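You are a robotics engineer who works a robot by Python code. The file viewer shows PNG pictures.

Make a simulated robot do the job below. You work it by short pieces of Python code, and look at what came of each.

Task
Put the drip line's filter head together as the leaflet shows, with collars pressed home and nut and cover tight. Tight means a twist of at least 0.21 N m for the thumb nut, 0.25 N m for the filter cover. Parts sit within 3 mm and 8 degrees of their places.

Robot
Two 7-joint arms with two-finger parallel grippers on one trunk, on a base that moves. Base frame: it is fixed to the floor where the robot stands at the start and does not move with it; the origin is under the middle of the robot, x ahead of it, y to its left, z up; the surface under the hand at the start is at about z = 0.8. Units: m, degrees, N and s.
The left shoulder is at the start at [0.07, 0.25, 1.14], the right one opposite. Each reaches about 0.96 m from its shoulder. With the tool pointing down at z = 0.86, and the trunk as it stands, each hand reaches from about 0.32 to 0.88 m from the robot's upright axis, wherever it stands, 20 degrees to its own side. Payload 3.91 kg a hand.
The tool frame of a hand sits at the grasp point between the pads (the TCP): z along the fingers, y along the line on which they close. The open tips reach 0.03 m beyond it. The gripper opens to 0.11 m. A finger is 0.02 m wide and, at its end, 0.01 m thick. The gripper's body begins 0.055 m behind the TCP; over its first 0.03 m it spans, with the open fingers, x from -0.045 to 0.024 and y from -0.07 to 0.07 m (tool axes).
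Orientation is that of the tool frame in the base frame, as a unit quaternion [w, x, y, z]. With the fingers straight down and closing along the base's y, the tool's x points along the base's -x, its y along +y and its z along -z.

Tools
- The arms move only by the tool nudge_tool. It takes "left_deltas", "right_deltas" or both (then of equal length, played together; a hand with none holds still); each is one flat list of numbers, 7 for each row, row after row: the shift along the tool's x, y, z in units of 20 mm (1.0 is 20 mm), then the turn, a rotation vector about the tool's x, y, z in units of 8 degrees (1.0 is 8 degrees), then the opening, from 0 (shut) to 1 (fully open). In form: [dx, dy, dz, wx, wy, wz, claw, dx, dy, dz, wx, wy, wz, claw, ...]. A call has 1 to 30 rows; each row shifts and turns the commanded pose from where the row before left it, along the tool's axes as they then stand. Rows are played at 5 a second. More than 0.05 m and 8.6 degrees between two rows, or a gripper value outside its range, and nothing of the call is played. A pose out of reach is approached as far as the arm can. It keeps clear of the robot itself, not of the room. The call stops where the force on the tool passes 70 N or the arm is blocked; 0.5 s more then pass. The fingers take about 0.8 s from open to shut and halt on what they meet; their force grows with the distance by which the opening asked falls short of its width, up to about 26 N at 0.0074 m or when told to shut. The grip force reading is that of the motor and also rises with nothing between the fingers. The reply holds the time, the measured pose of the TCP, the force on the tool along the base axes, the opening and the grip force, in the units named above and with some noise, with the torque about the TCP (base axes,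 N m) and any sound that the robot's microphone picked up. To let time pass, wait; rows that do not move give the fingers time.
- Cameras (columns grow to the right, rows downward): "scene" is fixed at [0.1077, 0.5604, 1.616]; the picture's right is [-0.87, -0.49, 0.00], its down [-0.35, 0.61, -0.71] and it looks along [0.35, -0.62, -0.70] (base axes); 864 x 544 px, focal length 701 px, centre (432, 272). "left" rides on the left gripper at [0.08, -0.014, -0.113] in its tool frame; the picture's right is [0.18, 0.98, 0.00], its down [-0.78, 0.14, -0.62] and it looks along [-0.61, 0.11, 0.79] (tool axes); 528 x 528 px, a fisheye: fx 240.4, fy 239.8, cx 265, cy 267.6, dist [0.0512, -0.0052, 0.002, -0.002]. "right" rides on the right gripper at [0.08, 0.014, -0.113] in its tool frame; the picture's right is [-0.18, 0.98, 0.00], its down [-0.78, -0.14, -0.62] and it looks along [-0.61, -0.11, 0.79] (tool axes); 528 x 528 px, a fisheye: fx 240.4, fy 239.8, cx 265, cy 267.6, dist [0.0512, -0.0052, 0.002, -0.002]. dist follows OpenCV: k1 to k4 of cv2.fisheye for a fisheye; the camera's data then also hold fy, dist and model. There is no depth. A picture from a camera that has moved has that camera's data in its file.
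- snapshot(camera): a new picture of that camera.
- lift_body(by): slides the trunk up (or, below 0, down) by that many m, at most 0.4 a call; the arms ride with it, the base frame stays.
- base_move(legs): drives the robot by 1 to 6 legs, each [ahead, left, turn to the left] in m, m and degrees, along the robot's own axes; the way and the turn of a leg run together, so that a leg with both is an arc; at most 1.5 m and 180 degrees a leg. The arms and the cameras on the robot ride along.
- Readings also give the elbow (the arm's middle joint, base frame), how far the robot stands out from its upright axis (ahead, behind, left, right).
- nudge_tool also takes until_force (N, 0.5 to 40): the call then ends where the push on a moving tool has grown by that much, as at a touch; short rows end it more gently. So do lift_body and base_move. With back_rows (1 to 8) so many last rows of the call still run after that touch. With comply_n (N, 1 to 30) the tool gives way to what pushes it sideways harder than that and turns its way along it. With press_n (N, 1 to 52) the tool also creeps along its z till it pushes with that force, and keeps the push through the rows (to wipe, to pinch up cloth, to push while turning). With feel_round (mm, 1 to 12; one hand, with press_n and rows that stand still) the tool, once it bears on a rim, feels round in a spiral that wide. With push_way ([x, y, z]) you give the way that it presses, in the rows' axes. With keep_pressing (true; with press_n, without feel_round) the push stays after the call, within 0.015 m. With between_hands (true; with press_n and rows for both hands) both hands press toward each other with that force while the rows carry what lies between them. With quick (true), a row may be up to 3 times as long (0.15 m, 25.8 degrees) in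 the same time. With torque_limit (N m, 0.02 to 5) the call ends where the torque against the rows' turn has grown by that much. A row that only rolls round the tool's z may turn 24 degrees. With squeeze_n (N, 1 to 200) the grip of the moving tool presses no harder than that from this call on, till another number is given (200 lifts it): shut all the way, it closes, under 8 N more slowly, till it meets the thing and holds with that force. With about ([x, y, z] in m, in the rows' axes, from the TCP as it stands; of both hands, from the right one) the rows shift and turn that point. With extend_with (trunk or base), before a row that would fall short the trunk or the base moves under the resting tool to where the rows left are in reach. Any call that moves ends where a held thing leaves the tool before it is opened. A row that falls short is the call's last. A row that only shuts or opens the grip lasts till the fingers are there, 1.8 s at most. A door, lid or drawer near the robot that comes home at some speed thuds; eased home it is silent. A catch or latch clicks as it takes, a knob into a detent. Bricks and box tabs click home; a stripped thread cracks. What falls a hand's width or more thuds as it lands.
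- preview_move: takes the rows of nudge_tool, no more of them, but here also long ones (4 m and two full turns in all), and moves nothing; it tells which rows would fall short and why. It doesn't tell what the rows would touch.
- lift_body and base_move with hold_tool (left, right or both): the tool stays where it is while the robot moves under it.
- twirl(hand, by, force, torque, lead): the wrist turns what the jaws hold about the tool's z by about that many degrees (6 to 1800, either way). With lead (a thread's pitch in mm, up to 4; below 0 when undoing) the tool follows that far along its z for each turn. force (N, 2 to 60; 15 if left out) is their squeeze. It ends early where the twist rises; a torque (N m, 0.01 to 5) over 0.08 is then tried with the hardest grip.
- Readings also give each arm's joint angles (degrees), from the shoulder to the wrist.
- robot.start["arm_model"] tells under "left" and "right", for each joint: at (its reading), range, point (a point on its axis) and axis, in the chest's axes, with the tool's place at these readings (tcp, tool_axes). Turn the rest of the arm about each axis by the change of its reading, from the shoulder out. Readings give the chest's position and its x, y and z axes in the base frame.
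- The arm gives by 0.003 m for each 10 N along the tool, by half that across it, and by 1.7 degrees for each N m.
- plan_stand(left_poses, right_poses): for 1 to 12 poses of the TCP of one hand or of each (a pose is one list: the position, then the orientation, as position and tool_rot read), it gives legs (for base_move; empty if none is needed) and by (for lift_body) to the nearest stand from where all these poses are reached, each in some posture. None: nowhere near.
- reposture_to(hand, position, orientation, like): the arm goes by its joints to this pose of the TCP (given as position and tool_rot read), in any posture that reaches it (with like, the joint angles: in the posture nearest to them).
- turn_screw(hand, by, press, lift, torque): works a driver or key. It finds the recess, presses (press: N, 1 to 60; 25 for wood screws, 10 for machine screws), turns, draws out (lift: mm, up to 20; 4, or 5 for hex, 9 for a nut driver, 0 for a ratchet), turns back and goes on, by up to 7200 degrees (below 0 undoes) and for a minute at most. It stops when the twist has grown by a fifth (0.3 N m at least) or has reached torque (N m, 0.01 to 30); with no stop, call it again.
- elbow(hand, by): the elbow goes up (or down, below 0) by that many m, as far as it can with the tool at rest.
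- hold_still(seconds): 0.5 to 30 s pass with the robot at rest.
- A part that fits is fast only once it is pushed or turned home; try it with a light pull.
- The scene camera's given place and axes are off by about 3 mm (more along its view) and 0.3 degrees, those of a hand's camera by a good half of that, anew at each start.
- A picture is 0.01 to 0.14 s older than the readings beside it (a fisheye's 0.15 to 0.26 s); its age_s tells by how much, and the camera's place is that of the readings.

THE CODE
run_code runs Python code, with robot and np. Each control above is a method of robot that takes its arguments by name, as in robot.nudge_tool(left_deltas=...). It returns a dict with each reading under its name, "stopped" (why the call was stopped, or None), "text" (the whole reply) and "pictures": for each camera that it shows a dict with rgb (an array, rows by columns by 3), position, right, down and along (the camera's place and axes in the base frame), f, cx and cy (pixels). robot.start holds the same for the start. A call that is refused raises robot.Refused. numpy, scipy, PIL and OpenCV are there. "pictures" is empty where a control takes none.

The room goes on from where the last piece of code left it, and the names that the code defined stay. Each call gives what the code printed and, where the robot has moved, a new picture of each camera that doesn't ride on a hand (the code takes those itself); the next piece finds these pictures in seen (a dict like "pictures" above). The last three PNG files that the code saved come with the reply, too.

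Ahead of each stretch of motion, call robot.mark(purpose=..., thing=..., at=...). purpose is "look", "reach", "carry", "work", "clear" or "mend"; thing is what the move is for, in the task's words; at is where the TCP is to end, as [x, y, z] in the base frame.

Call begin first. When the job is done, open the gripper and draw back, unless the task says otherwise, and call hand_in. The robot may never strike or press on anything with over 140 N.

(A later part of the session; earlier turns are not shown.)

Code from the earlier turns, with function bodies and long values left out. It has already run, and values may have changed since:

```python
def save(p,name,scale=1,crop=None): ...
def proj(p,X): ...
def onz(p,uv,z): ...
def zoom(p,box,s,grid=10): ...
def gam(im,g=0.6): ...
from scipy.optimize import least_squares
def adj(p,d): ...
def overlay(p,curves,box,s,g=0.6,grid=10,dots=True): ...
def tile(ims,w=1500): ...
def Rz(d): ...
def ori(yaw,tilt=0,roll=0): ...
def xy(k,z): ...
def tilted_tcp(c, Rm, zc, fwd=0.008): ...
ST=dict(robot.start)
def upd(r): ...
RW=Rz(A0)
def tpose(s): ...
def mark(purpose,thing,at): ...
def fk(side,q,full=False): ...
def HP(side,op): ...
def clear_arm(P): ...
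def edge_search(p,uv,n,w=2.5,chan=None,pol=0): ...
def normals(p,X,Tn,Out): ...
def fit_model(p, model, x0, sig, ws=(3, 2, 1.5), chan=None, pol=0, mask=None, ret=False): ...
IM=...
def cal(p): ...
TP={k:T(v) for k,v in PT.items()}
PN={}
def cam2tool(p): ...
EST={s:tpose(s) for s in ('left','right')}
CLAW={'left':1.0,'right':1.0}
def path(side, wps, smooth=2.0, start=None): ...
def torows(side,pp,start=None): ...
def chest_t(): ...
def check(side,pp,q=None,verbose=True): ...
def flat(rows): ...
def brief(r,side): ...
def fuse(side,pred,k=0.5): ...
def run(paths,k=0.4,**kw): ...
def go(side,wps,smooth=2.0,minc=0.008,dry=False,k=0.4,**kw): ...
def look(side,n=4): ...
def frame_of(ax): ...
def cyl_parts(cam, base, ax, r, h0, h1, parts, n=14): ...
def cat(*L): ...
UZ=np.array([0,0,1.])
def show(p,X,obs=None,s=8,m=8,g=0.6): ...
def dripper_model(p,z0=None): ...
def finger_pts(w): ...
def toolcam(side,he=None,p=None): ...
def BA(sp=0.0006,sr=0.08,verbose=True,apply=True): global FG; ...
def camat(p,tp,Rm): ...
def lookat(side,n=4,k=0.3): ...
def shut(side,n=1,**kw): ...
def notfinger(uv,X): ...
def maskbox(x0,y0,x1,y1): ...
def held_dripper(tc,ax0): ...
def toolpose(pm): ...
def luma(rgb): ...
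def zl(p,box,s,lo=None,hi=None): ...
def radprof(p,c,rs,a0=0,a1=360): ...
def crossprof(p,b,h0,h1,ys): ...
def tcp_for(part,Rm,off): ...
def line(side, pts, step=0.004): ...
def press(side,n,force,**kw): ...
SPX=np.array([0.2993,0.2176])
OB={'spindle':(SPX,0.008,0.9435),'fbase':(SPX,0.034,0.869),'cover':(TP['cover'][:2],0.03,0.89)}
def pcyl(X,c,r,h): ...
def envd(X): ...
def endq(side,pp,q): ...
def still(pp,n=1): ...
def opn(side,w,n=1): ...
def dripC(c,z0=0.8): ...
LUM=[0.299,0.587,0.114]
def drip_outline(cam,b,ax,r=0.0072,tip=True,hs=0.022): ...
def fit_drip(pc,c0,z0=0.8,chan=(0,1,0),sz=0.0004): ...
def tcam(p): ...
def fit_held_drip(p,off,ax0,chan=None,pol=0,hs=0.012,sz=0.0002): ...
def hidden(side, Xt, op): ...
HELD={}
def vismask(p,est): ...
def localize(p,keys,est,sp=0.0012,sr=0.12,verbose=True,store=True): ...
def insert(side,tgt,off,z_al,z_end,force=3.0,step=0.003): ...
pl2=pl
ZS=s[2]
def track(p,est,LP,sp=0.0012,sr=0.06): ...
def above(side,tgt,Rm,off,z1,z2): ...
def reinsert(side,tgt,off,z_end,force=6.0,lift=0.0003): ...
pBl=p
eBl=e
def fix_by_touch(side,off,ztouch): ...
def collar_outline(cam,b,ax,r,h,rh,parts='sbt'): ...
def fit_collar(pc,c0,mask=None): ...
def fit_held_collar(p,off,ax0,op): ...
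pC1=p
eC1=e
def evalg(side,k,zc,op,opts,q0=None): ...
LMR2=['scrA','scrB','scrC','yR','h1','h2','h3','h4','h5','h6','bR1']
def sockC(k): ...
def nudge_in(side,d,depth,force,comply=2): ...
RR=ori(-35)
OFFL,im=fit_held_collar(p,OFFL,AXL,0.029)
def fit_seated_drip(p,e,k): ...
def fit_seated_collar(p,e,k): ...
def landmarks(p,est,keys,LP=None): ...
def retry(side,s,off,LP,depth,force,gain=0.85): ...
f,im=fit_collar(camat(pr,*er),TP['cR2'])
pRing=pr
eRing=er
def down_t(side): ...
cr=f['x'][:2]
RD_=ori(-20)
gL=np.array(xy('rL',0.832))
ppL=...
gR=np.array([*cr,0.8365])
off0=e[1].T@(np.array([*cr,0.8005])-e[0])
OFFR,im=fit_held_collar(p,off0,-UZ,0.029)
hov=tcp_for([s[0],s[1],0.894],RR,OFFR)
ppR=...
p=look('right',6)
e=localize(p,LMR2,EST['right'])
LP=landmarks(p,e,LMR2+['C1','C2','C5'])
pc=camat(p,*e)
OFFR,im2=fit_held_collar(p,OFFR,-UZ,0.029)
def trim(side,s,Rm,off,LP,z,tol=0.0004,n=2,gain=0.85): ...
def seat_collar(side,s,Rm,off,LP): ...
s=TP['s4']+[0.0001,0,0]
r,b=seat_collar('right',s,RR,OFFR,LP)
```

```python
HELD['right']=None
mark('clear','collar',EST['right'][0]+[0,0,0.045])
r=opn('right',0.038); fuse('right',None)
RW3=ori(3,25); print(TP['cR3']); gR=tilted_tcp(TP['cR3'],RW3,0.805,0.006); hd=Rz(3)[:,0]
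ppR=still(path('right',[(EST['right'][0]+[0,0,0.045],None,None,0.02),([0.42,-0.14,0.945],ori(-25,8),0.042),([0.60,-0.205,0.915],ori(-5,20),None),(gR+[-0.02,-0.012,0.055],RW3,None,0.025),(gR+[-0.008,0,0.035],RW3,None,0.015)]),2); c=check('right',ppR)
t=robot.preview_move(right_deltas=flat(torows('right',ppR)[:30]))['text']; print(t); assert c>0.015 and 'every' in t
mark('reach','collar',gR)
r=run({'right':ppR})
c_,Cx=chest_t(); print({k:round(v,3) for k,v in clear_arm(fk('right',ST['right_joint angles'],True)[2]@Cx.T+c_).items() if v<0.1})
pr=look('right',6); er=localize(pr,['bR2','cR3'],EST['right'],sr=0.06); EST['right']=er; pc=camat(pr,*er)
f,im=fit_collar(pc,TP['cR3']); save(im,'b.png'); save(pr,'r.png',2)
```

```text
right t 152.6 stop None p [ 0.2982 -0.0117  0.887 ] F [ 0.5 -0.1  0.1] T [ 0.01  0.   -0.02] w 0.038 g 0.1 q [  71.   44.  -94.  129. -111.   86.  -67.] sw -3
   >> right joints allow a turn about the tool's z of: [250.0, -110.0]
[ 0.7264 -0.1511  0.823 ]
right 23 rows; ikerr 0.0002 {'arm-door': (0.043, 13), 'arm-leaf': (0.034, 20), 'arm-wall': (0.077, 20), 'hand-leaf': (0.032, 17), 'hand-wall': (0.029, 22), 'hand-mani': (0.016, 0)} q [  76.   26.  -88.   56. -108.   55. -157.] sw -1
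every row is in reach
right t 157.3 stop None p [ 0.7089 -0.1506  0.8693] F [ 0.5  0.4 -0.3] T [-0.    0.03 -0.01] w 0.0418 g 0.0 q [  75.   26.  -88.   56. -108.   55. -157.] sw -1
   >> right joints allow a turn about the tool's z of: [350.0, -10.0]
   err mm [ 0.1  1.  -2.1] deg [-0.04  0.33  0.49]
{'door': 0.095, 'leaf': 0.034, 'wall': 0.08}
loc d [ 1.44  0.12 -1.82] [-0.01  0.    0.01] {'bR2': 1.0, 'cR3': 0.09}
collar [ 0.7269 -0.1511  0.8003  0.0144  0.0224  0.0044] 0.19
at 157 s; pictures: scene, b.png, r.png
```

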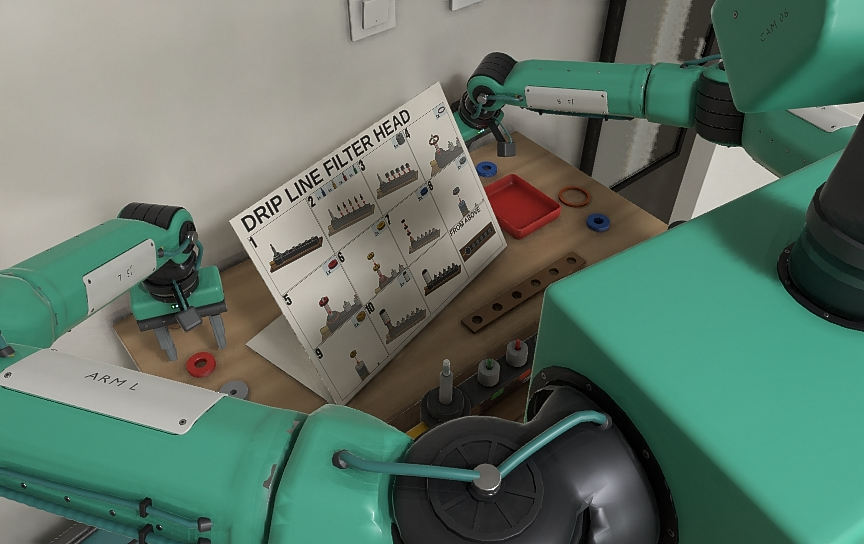

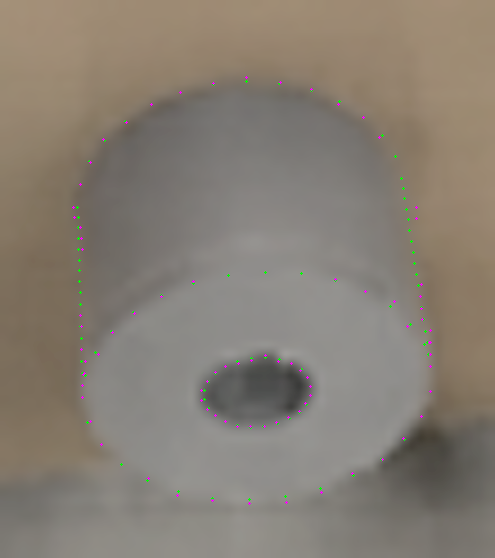

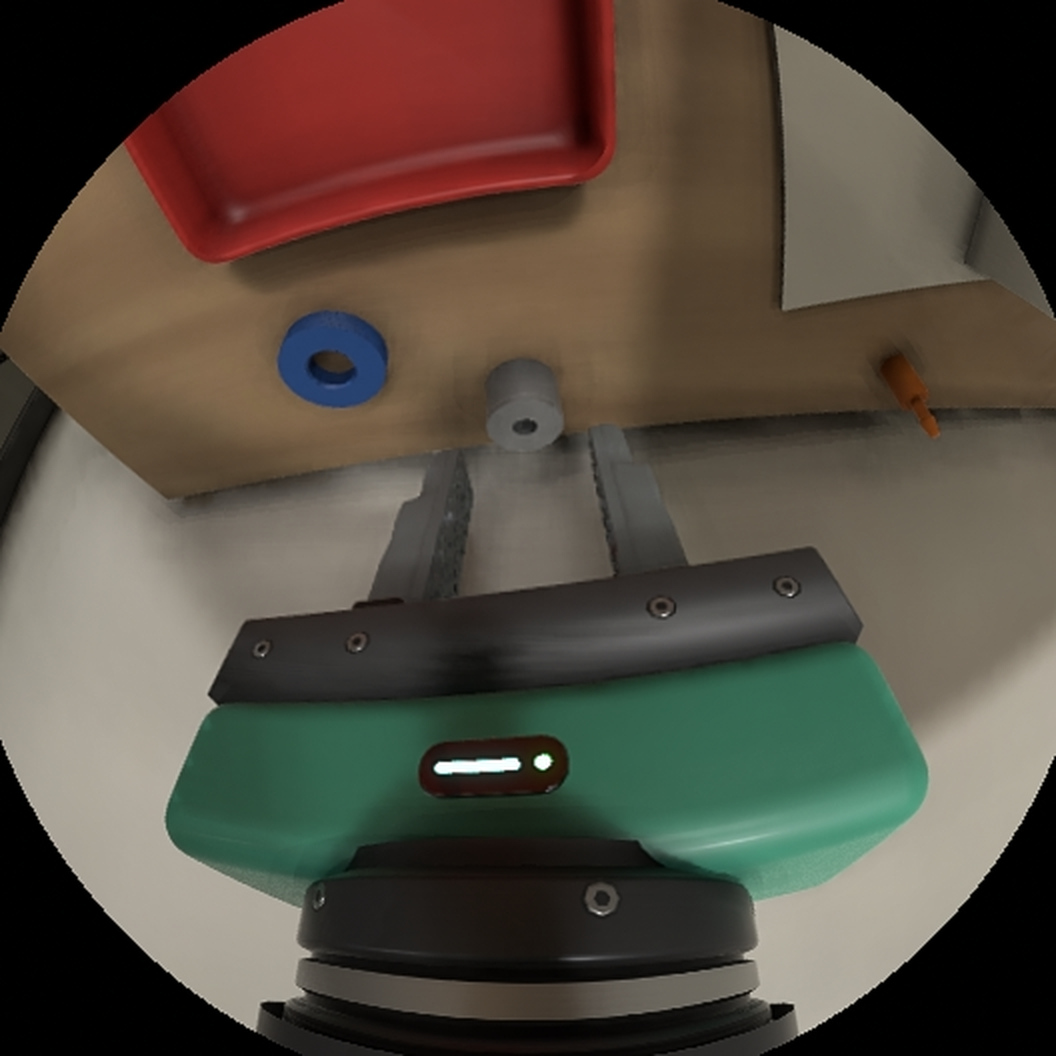

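```python
cr=f['x'][:2]; gR=tilted_tcp(cr,RW3,0.8048,0.006)
ppR=path('right',[(gR+[-0.001,0,0.015],RW3,0.042,0.015),(gR,RW3,0.04,0.008)],1.5); assert check('right',ppR)>0.01
r=run({'right':ppR})
r=shut('right'); assert 0.025<ST['right_gripper_width']<0.03
LPb=landmarks(pr,er,['bR2'])
p=look('right',6); e=track(p,EST['right'],LPb); EST['right']=e
off0=e[1].T@(np.array([*cr,0.8005])-e[0]); AXR=e[1].T@UZ; print(off0)
OFFR,im=fit_held_collar(p,off0,AXR,0.029); HELD['right']=(OFFR,AXR,0.0145,0.0225)
s=TP['s3']; RP=ori(-15,25); hov=tcp_for([s[0],s[1],0.894],RP,OFFR)
ppR=still(path('right',[(EST['right'][0]+[-0.008,-0.003,0.035],None,None,0.018),(gR+[-0.03,-0.02,0.06],None,None,0.025),([0.60,-0.205,0.915],ori(-5,22),None),([0.42,-0.12,0.95],ori(-15,22),None),(hov+[0.012,-0.012,0.022],RP,None,0.03),(hov+[0,0,0.012],RP,None,0.015),(hov,RP,None,0.012)]),2); c=check('right',ppR)
t=robot.preview_move(right_deltas=flat(torows('right',ppR)[:30]))['text']; print(t); assert c>0.015 and 'every' in t
mark('carry','collar',tcp_for([s[0],s[1],0.8504],RP,OFFR))
r=run({'right':ppR})
LMR2=['scrA','scrB','scrC','yR','h1','h2','h3','h4','h5','h6','bR1','yL']
p=look('right',6); e=localize(p,LMR2,EST['right']); EST['right']=e; LP=landmarks(p,e,LMR2+['C1','C2','C4','C5']); pc=camat(p,*e)
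print({k:((v-TP[k])[:2]*1000).round(2) for k,v in LP.items()})
OFFR,im2=fit_held_collar(p,OFFR,AXR,0.029); save(p,'r.png',2)
save(tile([im,im2,overlay(pc,sockC('s3'),(235,160,305,240),6,0.5)]),'a.png')
```

```text
right 5 rows; ikerr 0.0001 {'arm-leaf': (0.033, 4), 'arm-wall': (0.069, 4), 'hand-leaf': (0.04, 0), 'hand-wall': (0.02, 4)} q [  73.   23.  -88.   49. -108.   52. -160.] sw -2
right t 158.7 stop None p [ 0.717  -0.1512  0.8364] F [-0.1 -0.4  0.3] T [0.02 0.03 0.01] w 0.0407 g 0.0 q [  73.   24.  -88.   51. -108.   52. -159.] sw -1
   >> right joints allow a turn about the tool's z of: [350.0, -10.0]
   err mm [-0.4  0.4  0.2] deg [-0.35  0.01  0.06]
right t 159.2 stop None p [ 0.7171 -0.1511  0.836 ] F [-0.8 -1.1  0.4] T [0.03 0.   0.01] w 0.0278 g 26.0 q [  73.   24.  -88.   51. -108.   52. -159.] sw -1
   >> right joints allow a turn about the tool's z of: [350.0, -10.0]
track d [-0.32 -0.41 -0.02] [-0.  0. -0.] {'bR2': 0.0}
[0.0059 0.0003 0.0366]
held [ 0.006  -0.0001  0.0365] [0.0145 0.0044] 0.18
right 25 rows; ikerr 0.0001 {'arm-door': (0.045, 6), 'arm-leaf': (0.032, 0), 'arm-wall': (0.07, 0), 'hand-leaf': (0.033, 3), 'hand-wall': (0.023, 0), 'hand-mani': (0.052, 22)} q [  72.   32.  -97.  139. -135.  101.  -68.] sw -7
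every row is in reach
right t 164.3 stop None p [0.2894 0.0411 0.9305] F [ 0.6 -0.3 -0.2] T [ 0.01 -0.03  0.01] w 0.0278 g 26.3 q [  73.   32.  -96.  140. -134.  102.  -67.] sw -7
   >> right joints allow a turn about the tool's z of: [250.0, -150.0]
   err mm [-0.3 -0.4  0.9] deg [ 0.26  0.21 -0.06]
loc d [-0.51  0.01  0.61] [ 0.09  0.   -0.07] {'scrC': 0.03, 'yR': 0.09, 'h1': 0.21, 'bR1': 0.17}
{'scrC': array([0.02, 0.03]), 'yR': array([ 0.08, -0.21]), 'h1': array([-0.39, -0.04]), 'bR1': array([ 0.61, -0.43]), 'C1': array([-0.7 , -0.29]), 'C2': array([-0.58, -0.  ]), 'C4': array([-0.27,  0.3 ]), 'C5': array([-0.02,  0.2 ])}
held [ 0.006  -0.0001  0.0365] [0.0142 0.0043] 0.14
at 164 s; pictures: scene, r.png, a.png
```

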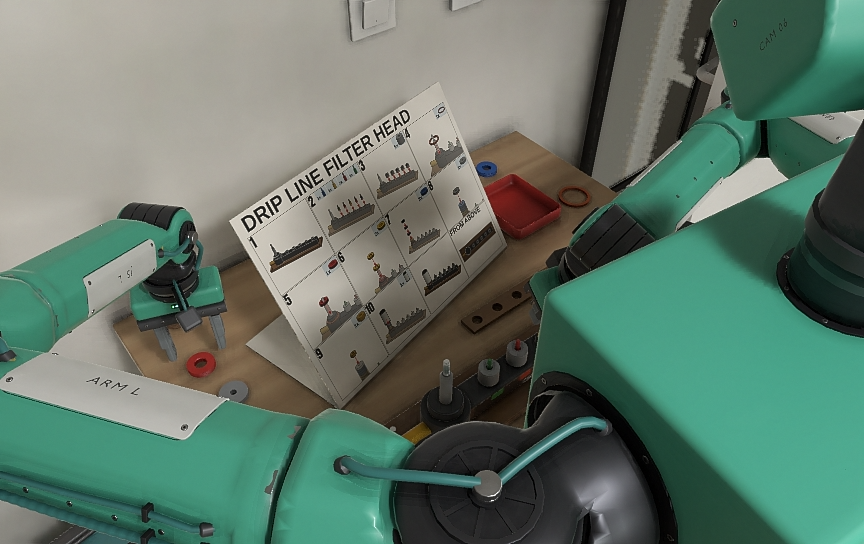

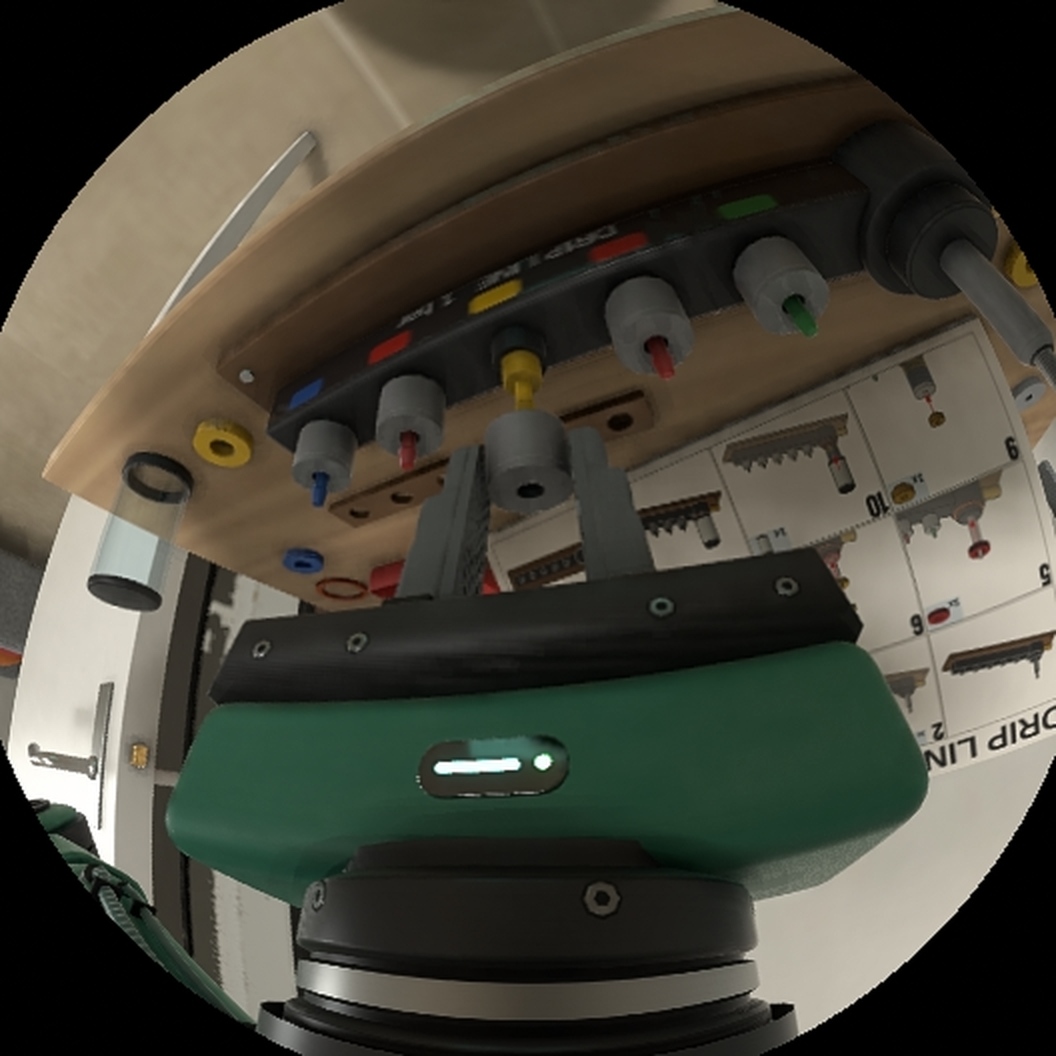

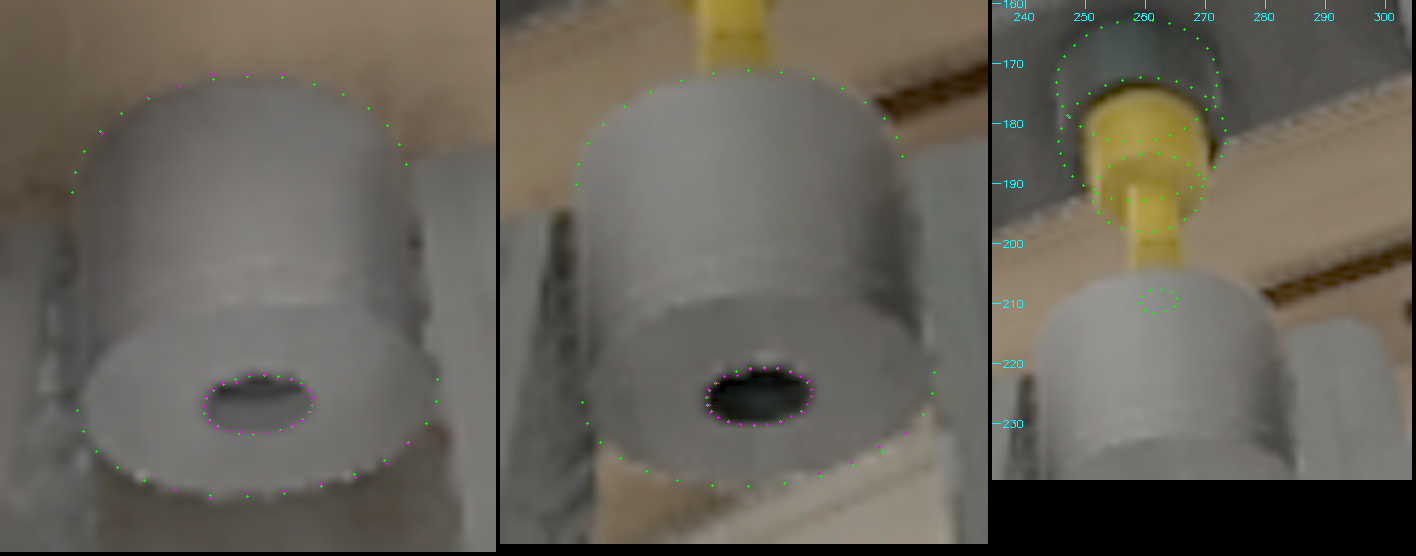

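```python
s=(LP['C2']+LP['C4'])/2; s[2]=ZS
r,b=seat_collar('right',s,RP,OFFR,LP)
```

```text
right t 166.0 stop None p [0.291  0.0417 0.8975] F [-0.5 -0.5  1.2] T [ 0.01  0.   -0.02] w 0.0278 g 26.1 q [  70.   32. -100.  137. -140.  100.  -67.] sw -6
   >> right joints allow a turn about the tool's z of: [260.0, -150.0]
   err mm [1.7 0.1 0.3] deg [-0.09 -0.03 -0.01]
track d [0.92 0.15 0.37] [-0.01 -0.02  0.02] {'scrC': 0.09, 'yR': 0.31, 'C1': 0.04, 'C2': 0.06, 'C5': 0.11}
   off mm [1.11 0.15] z 0.862
   F [ 0.6 -0.4  0.5]
track d [-0.25 -0.5  -0.18] [ 0.01 -0.02 -0.01] {'scrC': 0.15, 'yR': 0.27, 'C1': 0.05, 'C2': 0.04, 'C5': 0.14}
   off mm [-0.08 -0.47] z 0.8594
   F [0.4 0.1 0. ]
track d [ 0.27 -0.79 -0.61] [-0.01 -0.01 -0.02] {'scrC': 0.17, 'yR': 0.27, 'C1': 0.06, 'C2': 0.05, 'C5': 0.08}
   off mm [ 0.27 -0.87] z 0.8588
right t 169.8 stop stopped in row 6 (right hand): the force on the tool changed by as much as was asked; the commanded pose now lies on the row's line, as far along as the tool got p [0.2886 0.0417 0.8863] F [-0.3 -0.   4.8] T [-0.05  0.05  0.03] w 0.0278 g 26.2 q [  69.   31. -101.  137. -142.   99.  -67.] sw -6
   >> right joints allow a turn about the tool's z of: [270.0, -150.0]
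   >> heard: snap
   >> stopped in row 6 (right hand): the force on the tool changed by as much as was asked; the commanded pose now lies on the row's line, as far along as the tool got
track d [ 1.17 -0.08 -0.78] [-0.04 -0.08  0.02] {'scrC': 0.08, 'yR': 0.13, 'C1': 0.06, 'C2': 0.1, 'C5': 0.07}
bottom [0.2996 0.0387 0.8499] [0.2989 0.039  0.8581]
at 170 s; pictures: scene, a.png
```

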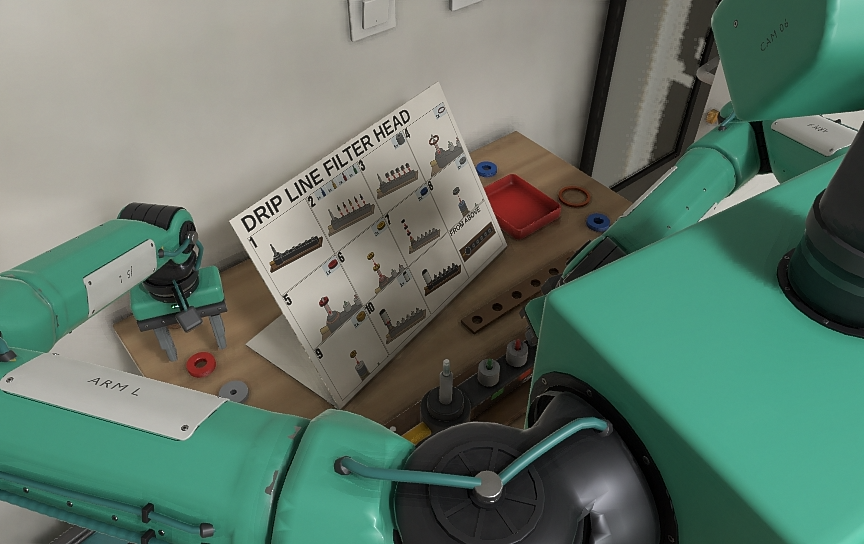

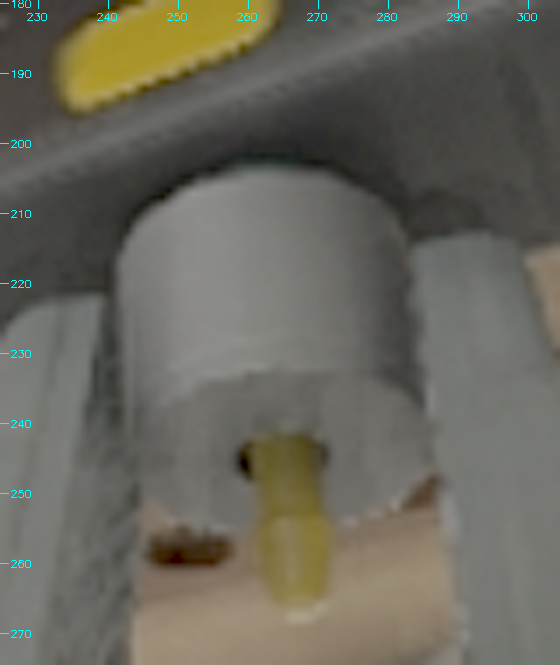

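```python
def pcal(n): return adj(cal(IM[n]),PN[n])
views={'l12':pcal('l12'),'side':pcal(pl2['name']),'C1':camat(pC1,*eC1),'s0':pcal('s0'),'r0':pcal('r0')}
def post_model(cam,x):
    cx,cy,zt,rs,zs,rp,zn,rn,zb,rb=x; B=lambda z:np.array([cx,cy,z])
    return cat(cyl_parts(cam,B(zs+0.012),UZ,rs,0,zt-zs-0.012,'st',8),cyl_parts(cam,B(zn+0.012),UZ,rp,0,zs-zn-0.016,'s',10),cyl_parts(cam,B(zn),UZ,rn,0,0,'n',10),cyl_parts(cam,B(zb),UZ,rn,0,0,'b',10),cyl_parts(cam,B(zb),UZ,rb,0,0,'n',10),cyl_parts(cam,B(zn),UZ,rp,0,0,'b',6))
x=np.array([0.2993,0.2178,0.9455,0.003,0.92,0.0075,0.866,0.0225,0.854,0.033]); x0=x.copy(); sig=np.array([.002,.002,.003,.001,.0001,.0005,.002,.001,.002,.001])
for w in (3,2,1.5):
    D={}
    for n,pc in views.items():
        X,Tn,Out=post_model(pc['position'],x); uv,nn=normals(pc,X,Tn,Out); off,g=edge_search(pc,uv,nn,w,LUM); D[n]=(uv+off[:,None]*nn,nn,np.clip(g/np.percentile(g[g>0],40),0,1))
    fn=lambda y:np.concatenate([((proj(pc,post_model(pc['position'],y)[0])-D[n][0])*D[n][1]).sum(1)*D[n][2]/0.3 for n,pc in views.items()]+[(y-x0)/sig])
    x=least_squares(fn,x,loss='cauchy',x_scale=sig).x
print(x); POST=x
ims=[show(pc,post_model(pc['position'],x)[0],None,4 if n not in('s0','r0') else 6,g=0.45) for n,pc in views.items()]
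def ring_model(cam,c,ro,ri,h,ax=UZ):
    u,v=frame_of(ax); t=np.linspace(0,2*np.pi,36,endpoint=False)[:,None]; o=np.cos(t)*u+np.sin(t)*v; Tn=-np.sin(t)*u+np.cos(t)*v
    d=cam-c; near=((o@d)>0)[:,None]
    return cat((c+ro*o+ax*h*(~near),Tn,o),(c+ri*o+ax*h*near,Tn,-o))
for nm,pc in (('a',camat(pRing,*eRing)),('b',camat(pBl,*eBl))):
    m=lambda y:ring_model(pc['position'],np.array([y[0],y[1],0.8005]),y[2],y[3],y[4])
    f=fit_model(pc,m,[*TP['ring'][:2],0.029,0.024,0.004],[.004,.004,.001,.001,.002],ws=(4,3,2,1.5),chan=(1,-0.7,-0.3),pol=-1); print(f['x'],f['rms']); ims.append(show(pc,m(f['x'])[0],f['obs'],5))
    if nm=='a': RING=f['x']
save(tile(ims),'a.png')
```

```text
[0.2992 0.2175 0.9454 0.0036 0.92   0.0081 0.868  0.0236 0.8528 0.0327]
[ 0.5313 -0.2888  0.0296  0.024   0.0023] 0.20951628160167343
[ 0.5322 -0.288   0.0291  0.024   0.0039] 0.15804673059610763
at 170 s; pictures: a.png
```

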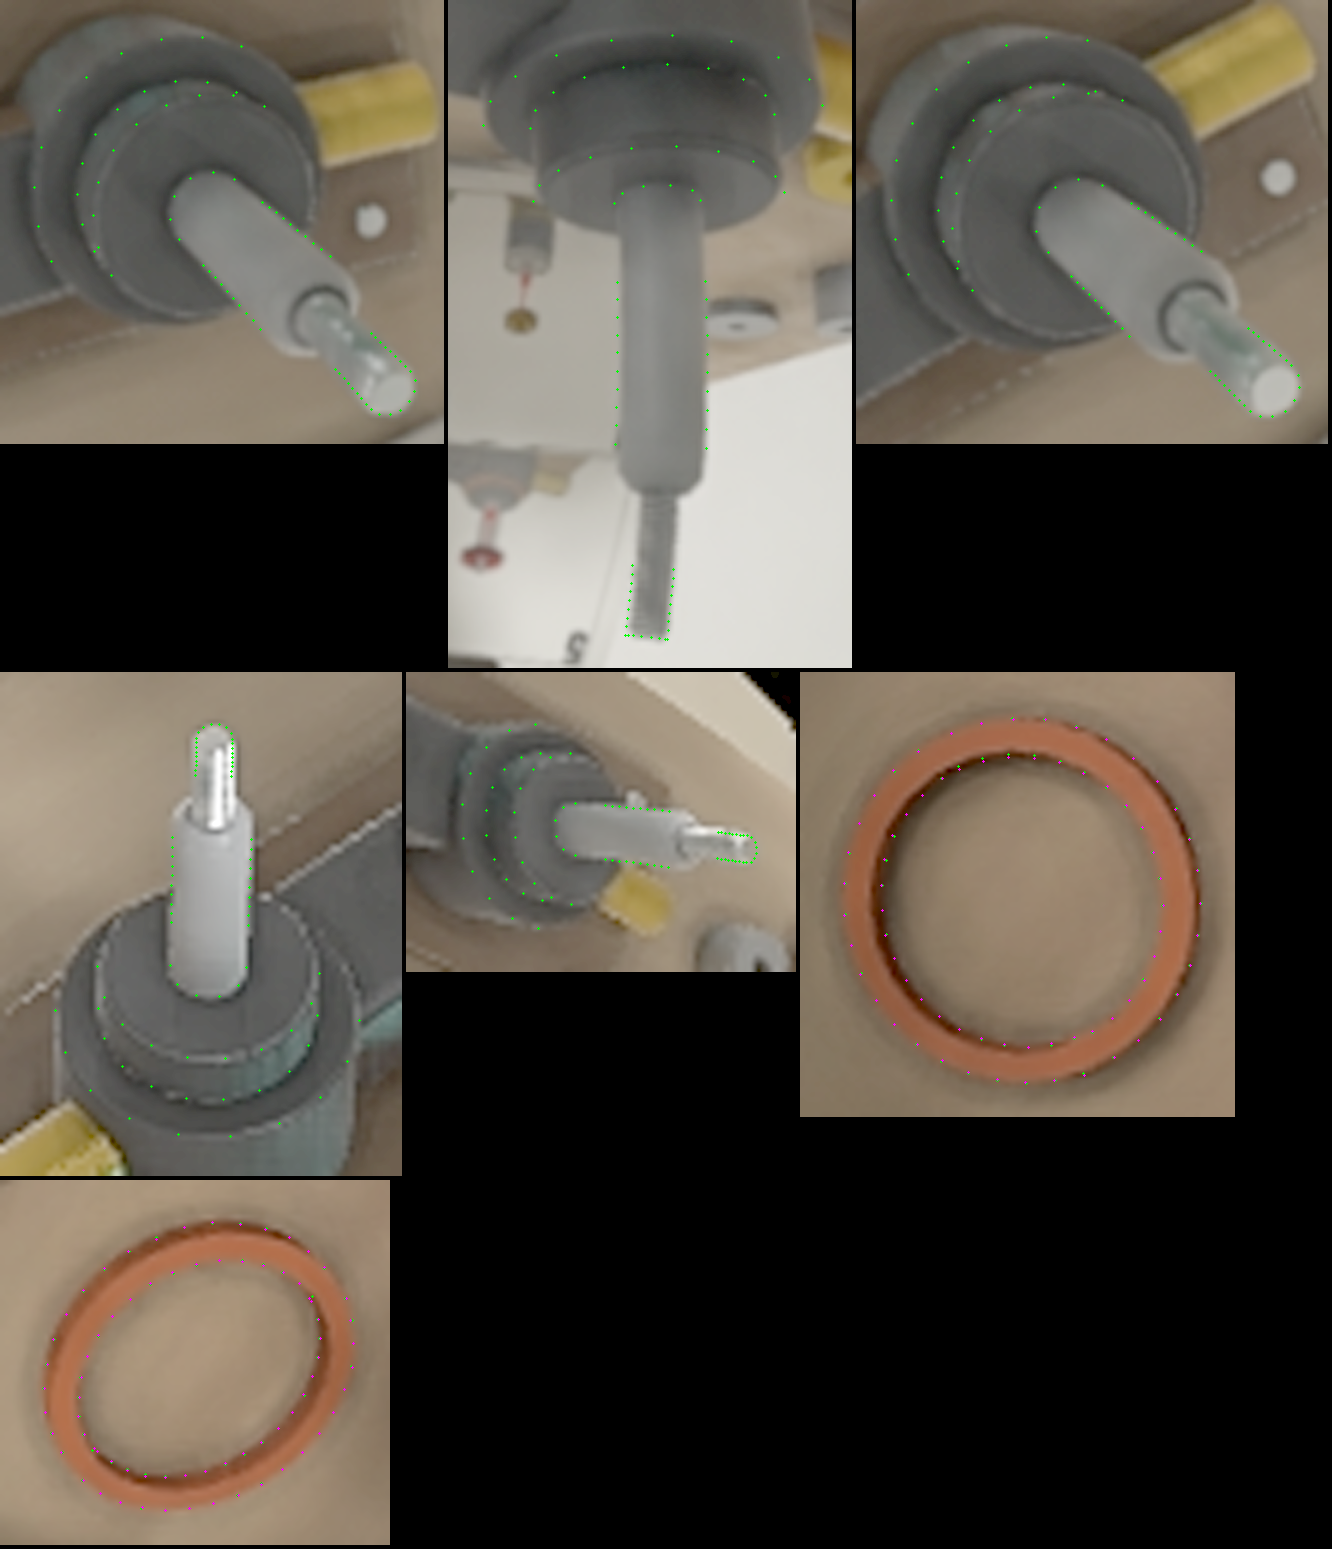

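```python
SPX[:]=POST[:2]; OB['spindle']=(SPX,0.0045,0.946); OB['spindle2']=(SPX,0.008,0.921); OB['fbase']=(SPX,0.024,0.868); OB['fbase2']=(SPX,0.033,0.854)
TP['ring']=np.array([0.5317,-0.2884,0.804])
HELD['right']=None
mark('clear','collar',EST['right'][0]+[0,0,0.045])
r=opn('right',0.038); fuse('right',None)
RRg=ori(-65,30); gR=tilted_tcp(TP['ring'],RRg,0.801,0.002)
ppR=still(path('right',[(EST['right'][0]+[0,0,0.045],None,None,0.02),([0.40,-0.08,0.94],ori(-40,27),0.055),(gR+[-0.015,0.035,0.075],RRg,0.072),(gR+[0,0,0.05],RRg,None,0.025),(gR+[0,0,0.03],RRg,None,0.015)]),2); c=check('right',ppR)
t=robot.preview_move(right_deltas=flat(torows('right',ppR)[:30]))['text']; print(t)
qg=endq('right',ppR,np.array(ST['right_joint angles']))
for yw in (-20,0,20):
    R2=ori(yw,30); g2=tilted_tcp(SPX,R2,0.854,0.002)
    p2=path('right',[([0.46,-0.15,0.93],RRg,0.058),([0.34,0.10,0.99],R2,None),(g2+[0,0,0.11],R2,None),(g2,R2,None)],start=(gR,RRg)); check('right',p2,qg)
assert c>0.012 and 'every' in t
mark('reach','O-ring',gR)
r=run({'right':ppR})
pr=look('right',6); er=localize(pr,['bR1','bR2','h6'],EST['right'],sr=0.06); EST['right']=er; pc=camat(pr,*er)
m=lambda y:ring_model(pc['position'],np.array([y[0],y[1],0.8005]),y[2],y[3],y[4])
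f=fit_model(pc,m,[*TP['ring'][:2],0.029,0.024,0.0035],[.004,.004,.001,.001,.002],ws=(4,3,2,1.5),chan=(1,-0.7,-0.3),pol=-1,mask=vismask(pr,er)); print(f['x'],f['rms'])
save(show(pc,m(f['x'])[0],f['obs'],9),'a.png'); save(pr,'r.png',2)
```

```text
right t 170.9 stop None p [0.2889 0.0414 0.886 ] F [0.3 0.6 0.5] T [-0.03  0.02 -0.01] w 0.0381 g 0.0 q [  69.   31. -101.  136. -141.   99.  -67.] sw -6
   >> right joints allow a turn about the tool's z of: [270.0, -150.0]
right 20 rows; ikerr 0.0001 {'arm-door': (0.054, 16), 'hand-leaf': (0.07, 17), 'hand-mani': (0.014, 0)} q [  72.   47.  -91.   89. -132.   83.  -74.] sw 2
every row is in reach
right 23 rows; ikerr 0.0001 {'arm-door': (0.058, 0), 'hand-leaf': (0.058, 0), 'hand-mani': (0.008, 22), 'hand-spindle': (0.007, 22), 'hand-fbase': (0.006, 21), 'hand-spindle2': (0.022, 19), 'hand-fbase2': (0.0, 22)} q [  71.   -1. -104.  117. -135.  107.  -50.] sw -8
right 24 rows; ikerr 0.0001 {'arm-door': (0.058, 0), 'hand-leaf': (0.058, 0), 'hand-mani': (0.008, 23), 'hand-spindle': (0.007, 23), 'hand-fbase': (0.006, 22), 'hand-spindle2': (0.022, 20), 'hand-fbase2': (0.0, 23)} q [  72.    4. -105.  122. -142.   99.  -67.] sw -7
right 26 rows; ikerr 0.0001 {'arm-door': (0.058, 0), 'hand-leaf': (0.058, 0), 'hand-mani': (0.008, 25), 'hand-spindle': (0.007, 25), 'hand-fbase': (0.006, 24), 'hand-spindle2': (0.022, 22), 'hand-fbase2': (0.0, 25)} q [  73.    9. -106.  126. -145.   87.  -86.] sw -5
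right t 175.0 stop None p [ 0.5279 -0.2793  0.8585] F [-0.5  0.5 -0.1] T [-0.02 -0.01  0.01] w 0.0718 g 0.2 q [  72.   48.  -90.   90. -132.   83.  -74.] sw 1
   >> right joints allow a turn about the tool's z of: [270.0, -110.0]
   err mm [-0.3  1.5 -3.5] deg [0.29 0.33 0.32]
loc d [ 0.09  0.33 -1.95] [-0.01  0.04  0.05] {'bR1': 0.18, 'bR2': 0.57}
[ 0.5318 -0.2891  0.0293  0.0242  0.004 ] 0.2692724699742186
at 175 s; pictures: scene, a.png, r.png
```

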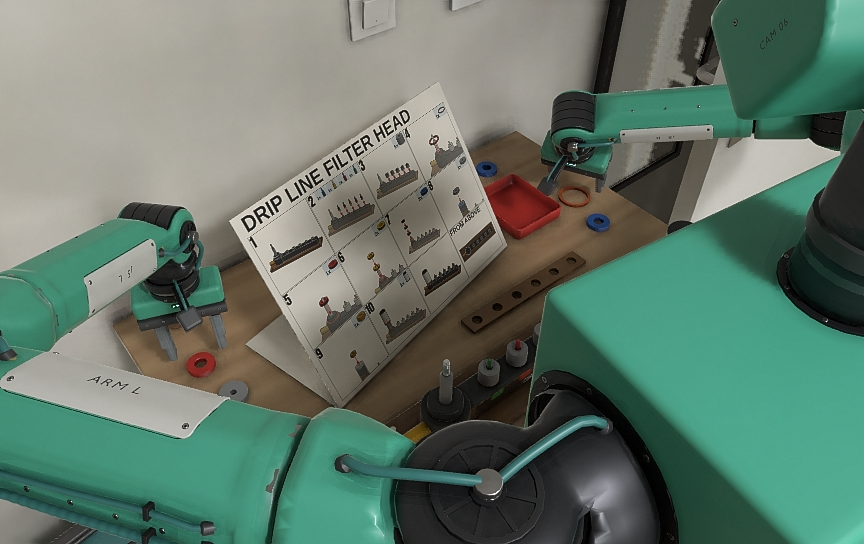

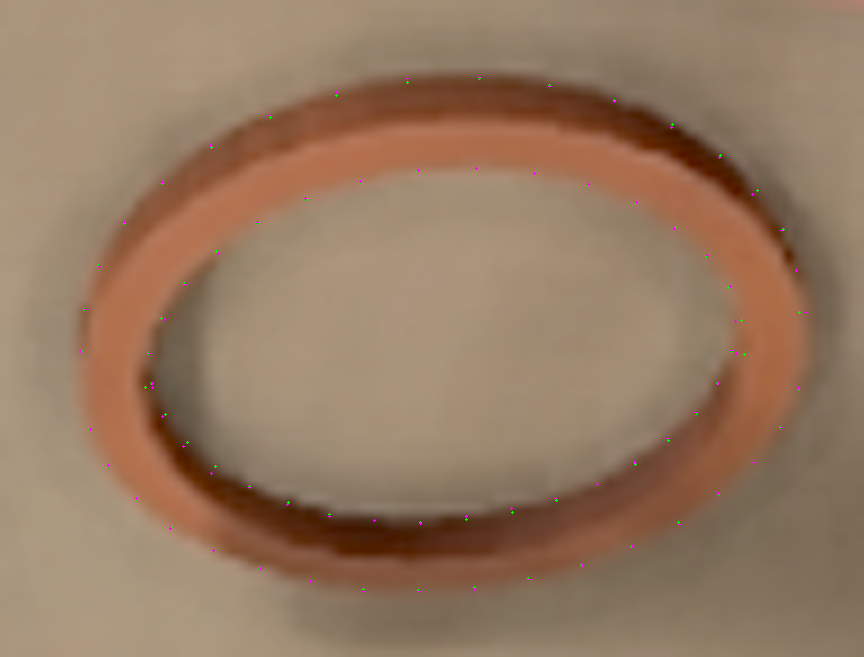

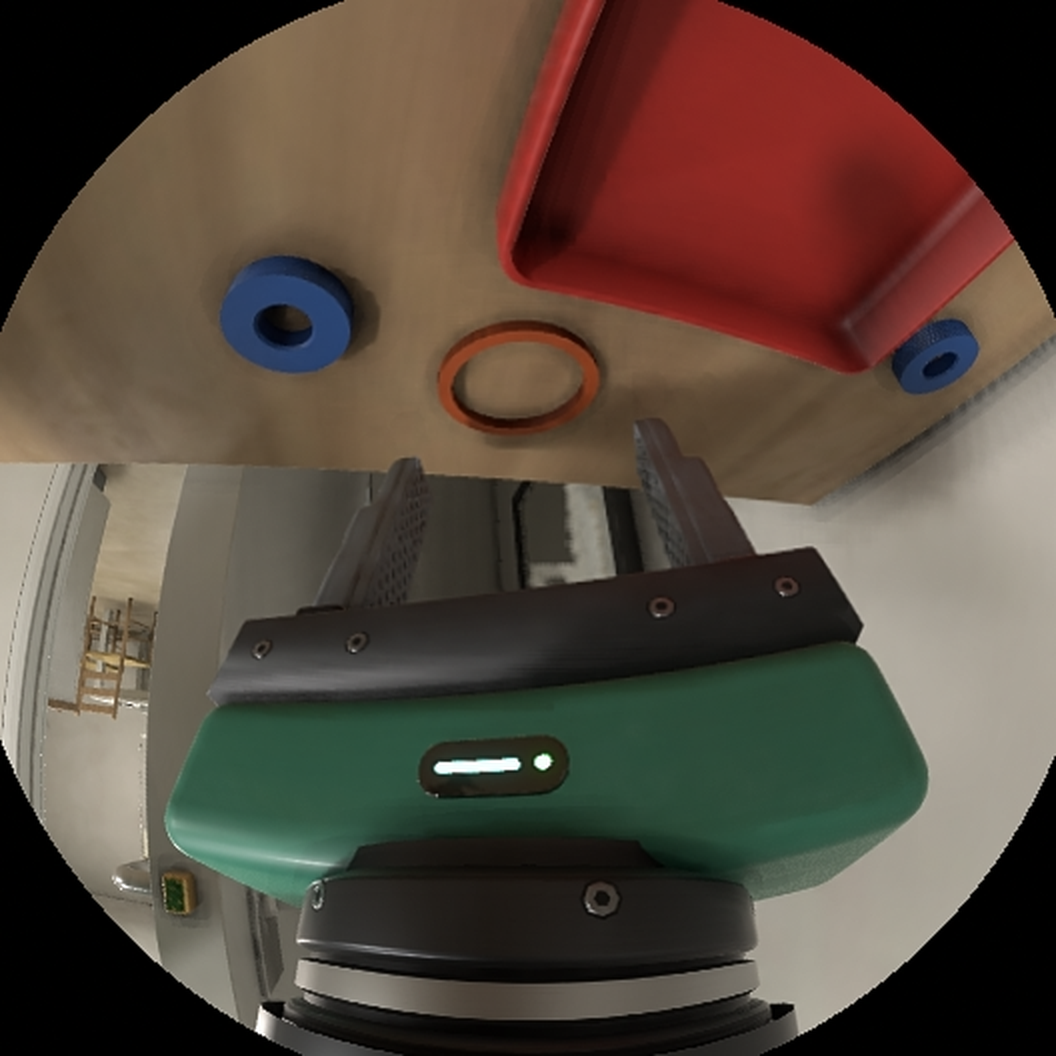

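```python
print('tray',[onz(pc,uv,0.822).round(3) for uv in ((258,140),(340,163),(428,186))])
cr=f['x'][:2]; gR=tilted_tcp(cr,RRg,0.8005,0.0015)
X=HP('right',0.068)@RRg.T+gR; print('hand max y below 0.83',X[X[:,2]<0.83][:,1].max())
```

```text
tray [array([ 0.514, -0.23 ,  0.822]), array([ 0.562, -0.233,  0.822]), array([ 0.637, -0.229,  0.822])]
hand max y below 0.83 -0.2549078189018127
at 175 s; pictures: none, as the robot has not moved
```

```python
r=run({'right':path('right',[(gR+[0,0,0.012],RRg,0.07,0.012),(gR+[0,0,0.004],RRg,0.068,0.008)],1.0)},k=0.1)
def touch_table(side,maxd=0.009,back=0.0007):
    p0,Rm=EST[side]; n=int(round(maxd/0.0015)); pp=[(p0-[0,0,0.0015*(i+1)],Rm,CLAW[side]) for i in range(n)]
    pp.append((pp[-1][0]+[0,0,back],Rm,CLAW[side]))
    r=upd(robot.nudge_tool(**{side+'_deltas':flat(torows(side,pp))},until_force=2.0,back_rows=1)); brief(r,side); fuse(side,None); return r
r=touch_table('right')
p=look('right',6); LPb=landmarks(pr,er,['bR1','bR2']); e=track(p,EST['right'],LPb); EST['right']=e; pc=camat(p,*e)
print('corner z',(e[0]+e[1]@[0.01,0,0.03]), 'reading',tpose('right')[0]+tpose('right')[1]@[0.01,0,0.03])
m=lambda y:ring_model(pc['position'],np.array([y[0],y[1],0.8005]),y[2],y[3],y[4])
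f=fit_model(pc,m,[*cr,0.029,0.0242,0.004],[.004,.004,.001,.001,.001],ws=(3,2,1.5),chan=(1,-0.7,-0.3),pol=-1,mask=vismask(p,e)); print(f['x'],f['rms'])
save(gam(zoom(p,(195,165,335,275),7),.6),'a.png')
```

```text
right t 177.1 stop None p [ 0.5293 -0.2824  0.8358] F [-0.3 -0.1 -0.3] T [0.02 0.01 0.01] w 0.0674 g 0.1 q [  70.   47.  -91.   88. -134.   81.  -73.] sw 2
   >> right joints allow a turn about the tool's z of: [270.0, -110.0]
   err mm [ 0.8 -0.4  0.3] deg [ 0.   -0.25  0.01]
right t 179.5 stop None p [ 0.53   -0.2811  0.8314] F [ 0.1 -0.4 -1. ] T [ 0.02  0.01 -0.01] w 0.0674 g 0.0 q [  70.   47.  -91.   87. -134.   80.  -73.] sw 2
   >> right joints allow a turn about the tool's z of: [270.0, -110.0]
   >> a touch in row 6; it went on from row 7
track d [ 0.05 -2.49  1.08] [ 0.   -0.01 -0.01] {'bR2': 0.02}
corner z [ 0.5328 -0.2893  0.8015] reading [ 0.5328 -0.2868  0.8004]
[ 0.5325 -0.2895  0.0292  0.0242  0.0044] 0.2748488917851568
at 180 s; pictures: scene, a.png
```

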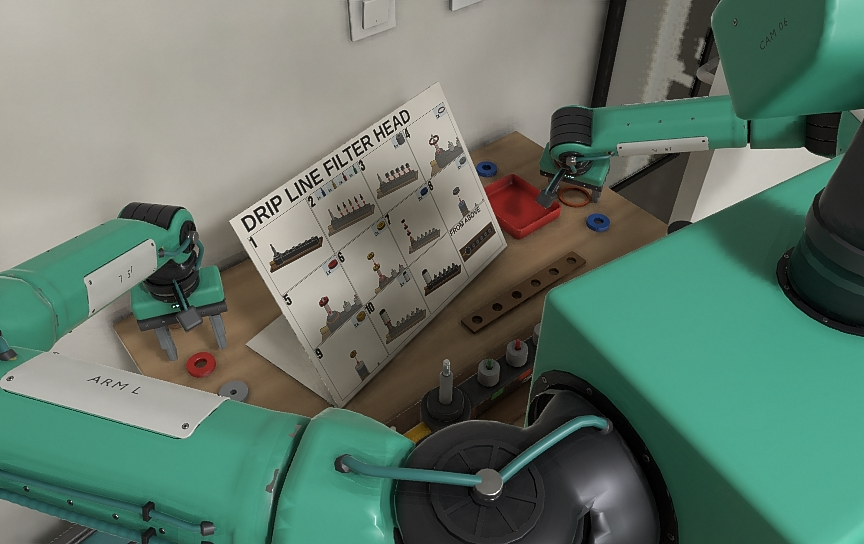

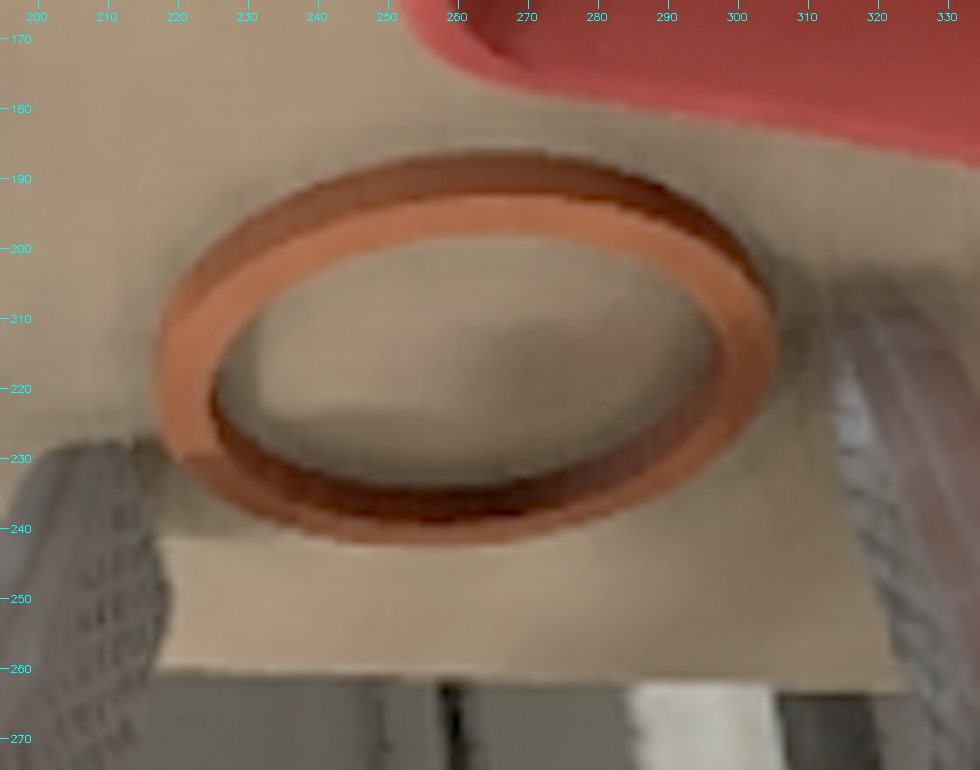

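```python
p0,Rm=EST['right']; hd=Rz(-65)[:,0]
q=p0-hd*0.0015+[0,0,-0.0002]
r=upd(robot.nudge_tool(right_deltas=flat(torows('right',[(q,Rm,0.063/0.11),(q,Rm,0.0)])))); CLAW['right']=0.0; brief(r,'right'); EST['right']=(q,Rm)
p=look('right',6); e=track(p,EST['right'],LPb); EST['right']=e
def fit_held_ring(p,off,ax0,sa=0.03):
    tc=tcam(p); cam=tc['position']; u,v=frame_of(ax0)
    def ax_(x): a=ax0+x[3]*u+x[4]*v; return a/np.linalg.norm(a)
    m=lambda x:ring_model(cam,off+x[0]*u+x[1]*v+x[2]*ax0,0.029+x[5],0.0243-x[5],0.004,ax_(x))
    mk=lambda uv,X:1.0*(np.abs(X[:,1])<0.026)
    f=fit_model(tc,m,np.zeros(6),[.003,.002,.0004,sa,sa,.0005],ws=(4,3,2,1.5),chan=(1,-0.7,-0.3),pol=-1,mask=mk); x=f['x']
    b=off+x[0]*u+x[1]*v+x[2]*ax0; print('held',b,'axis',ax_(x),'tilt',np.degrees(x[3:5]).round(2),x[5].round(4),round(f['rms'],2)); return b,ax_(x),show(tc,m(x)[0],f['obs'],8)
AXR=e[1].T@UZ; corner=np.array([0.01,0,0.03]); off0=corner-AXR*0.0007+e[1].T@hd*0.0015
OFFR,ax,im=fit_held_ring(p,off0,AXR); save(im,'a.png'); print(off0,AXR)
```

```text
right t 180.5 stop None p [ 0.5278 -0.2813  0.8327] F [1.1 0.7 0.5] T [0.02 0.02 0.02] w 0.0565 g 25.9 q [  70.   47.  -91.   88. -134.   81.  -73.] sw 2
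   >> right joints allow a turn about the tool's z of: [270.0, -110.0]
track d [-1.52  1.02 -0.31] [ 0.01 -0.05 -0.04] {'bR1': 0.05, 'bR2': 0.06}
held [ 0.0086 -0.0004  0.0317] axis [-0.4945  0.0103 -0.8691] tilt [ 0.49 -0.31] 0.0004 0.23
[ 0.0091 -0.      0.0314] [-0.5018  0.0049 -0.865 ]
at 181 s; pictures: scene, a.png
```

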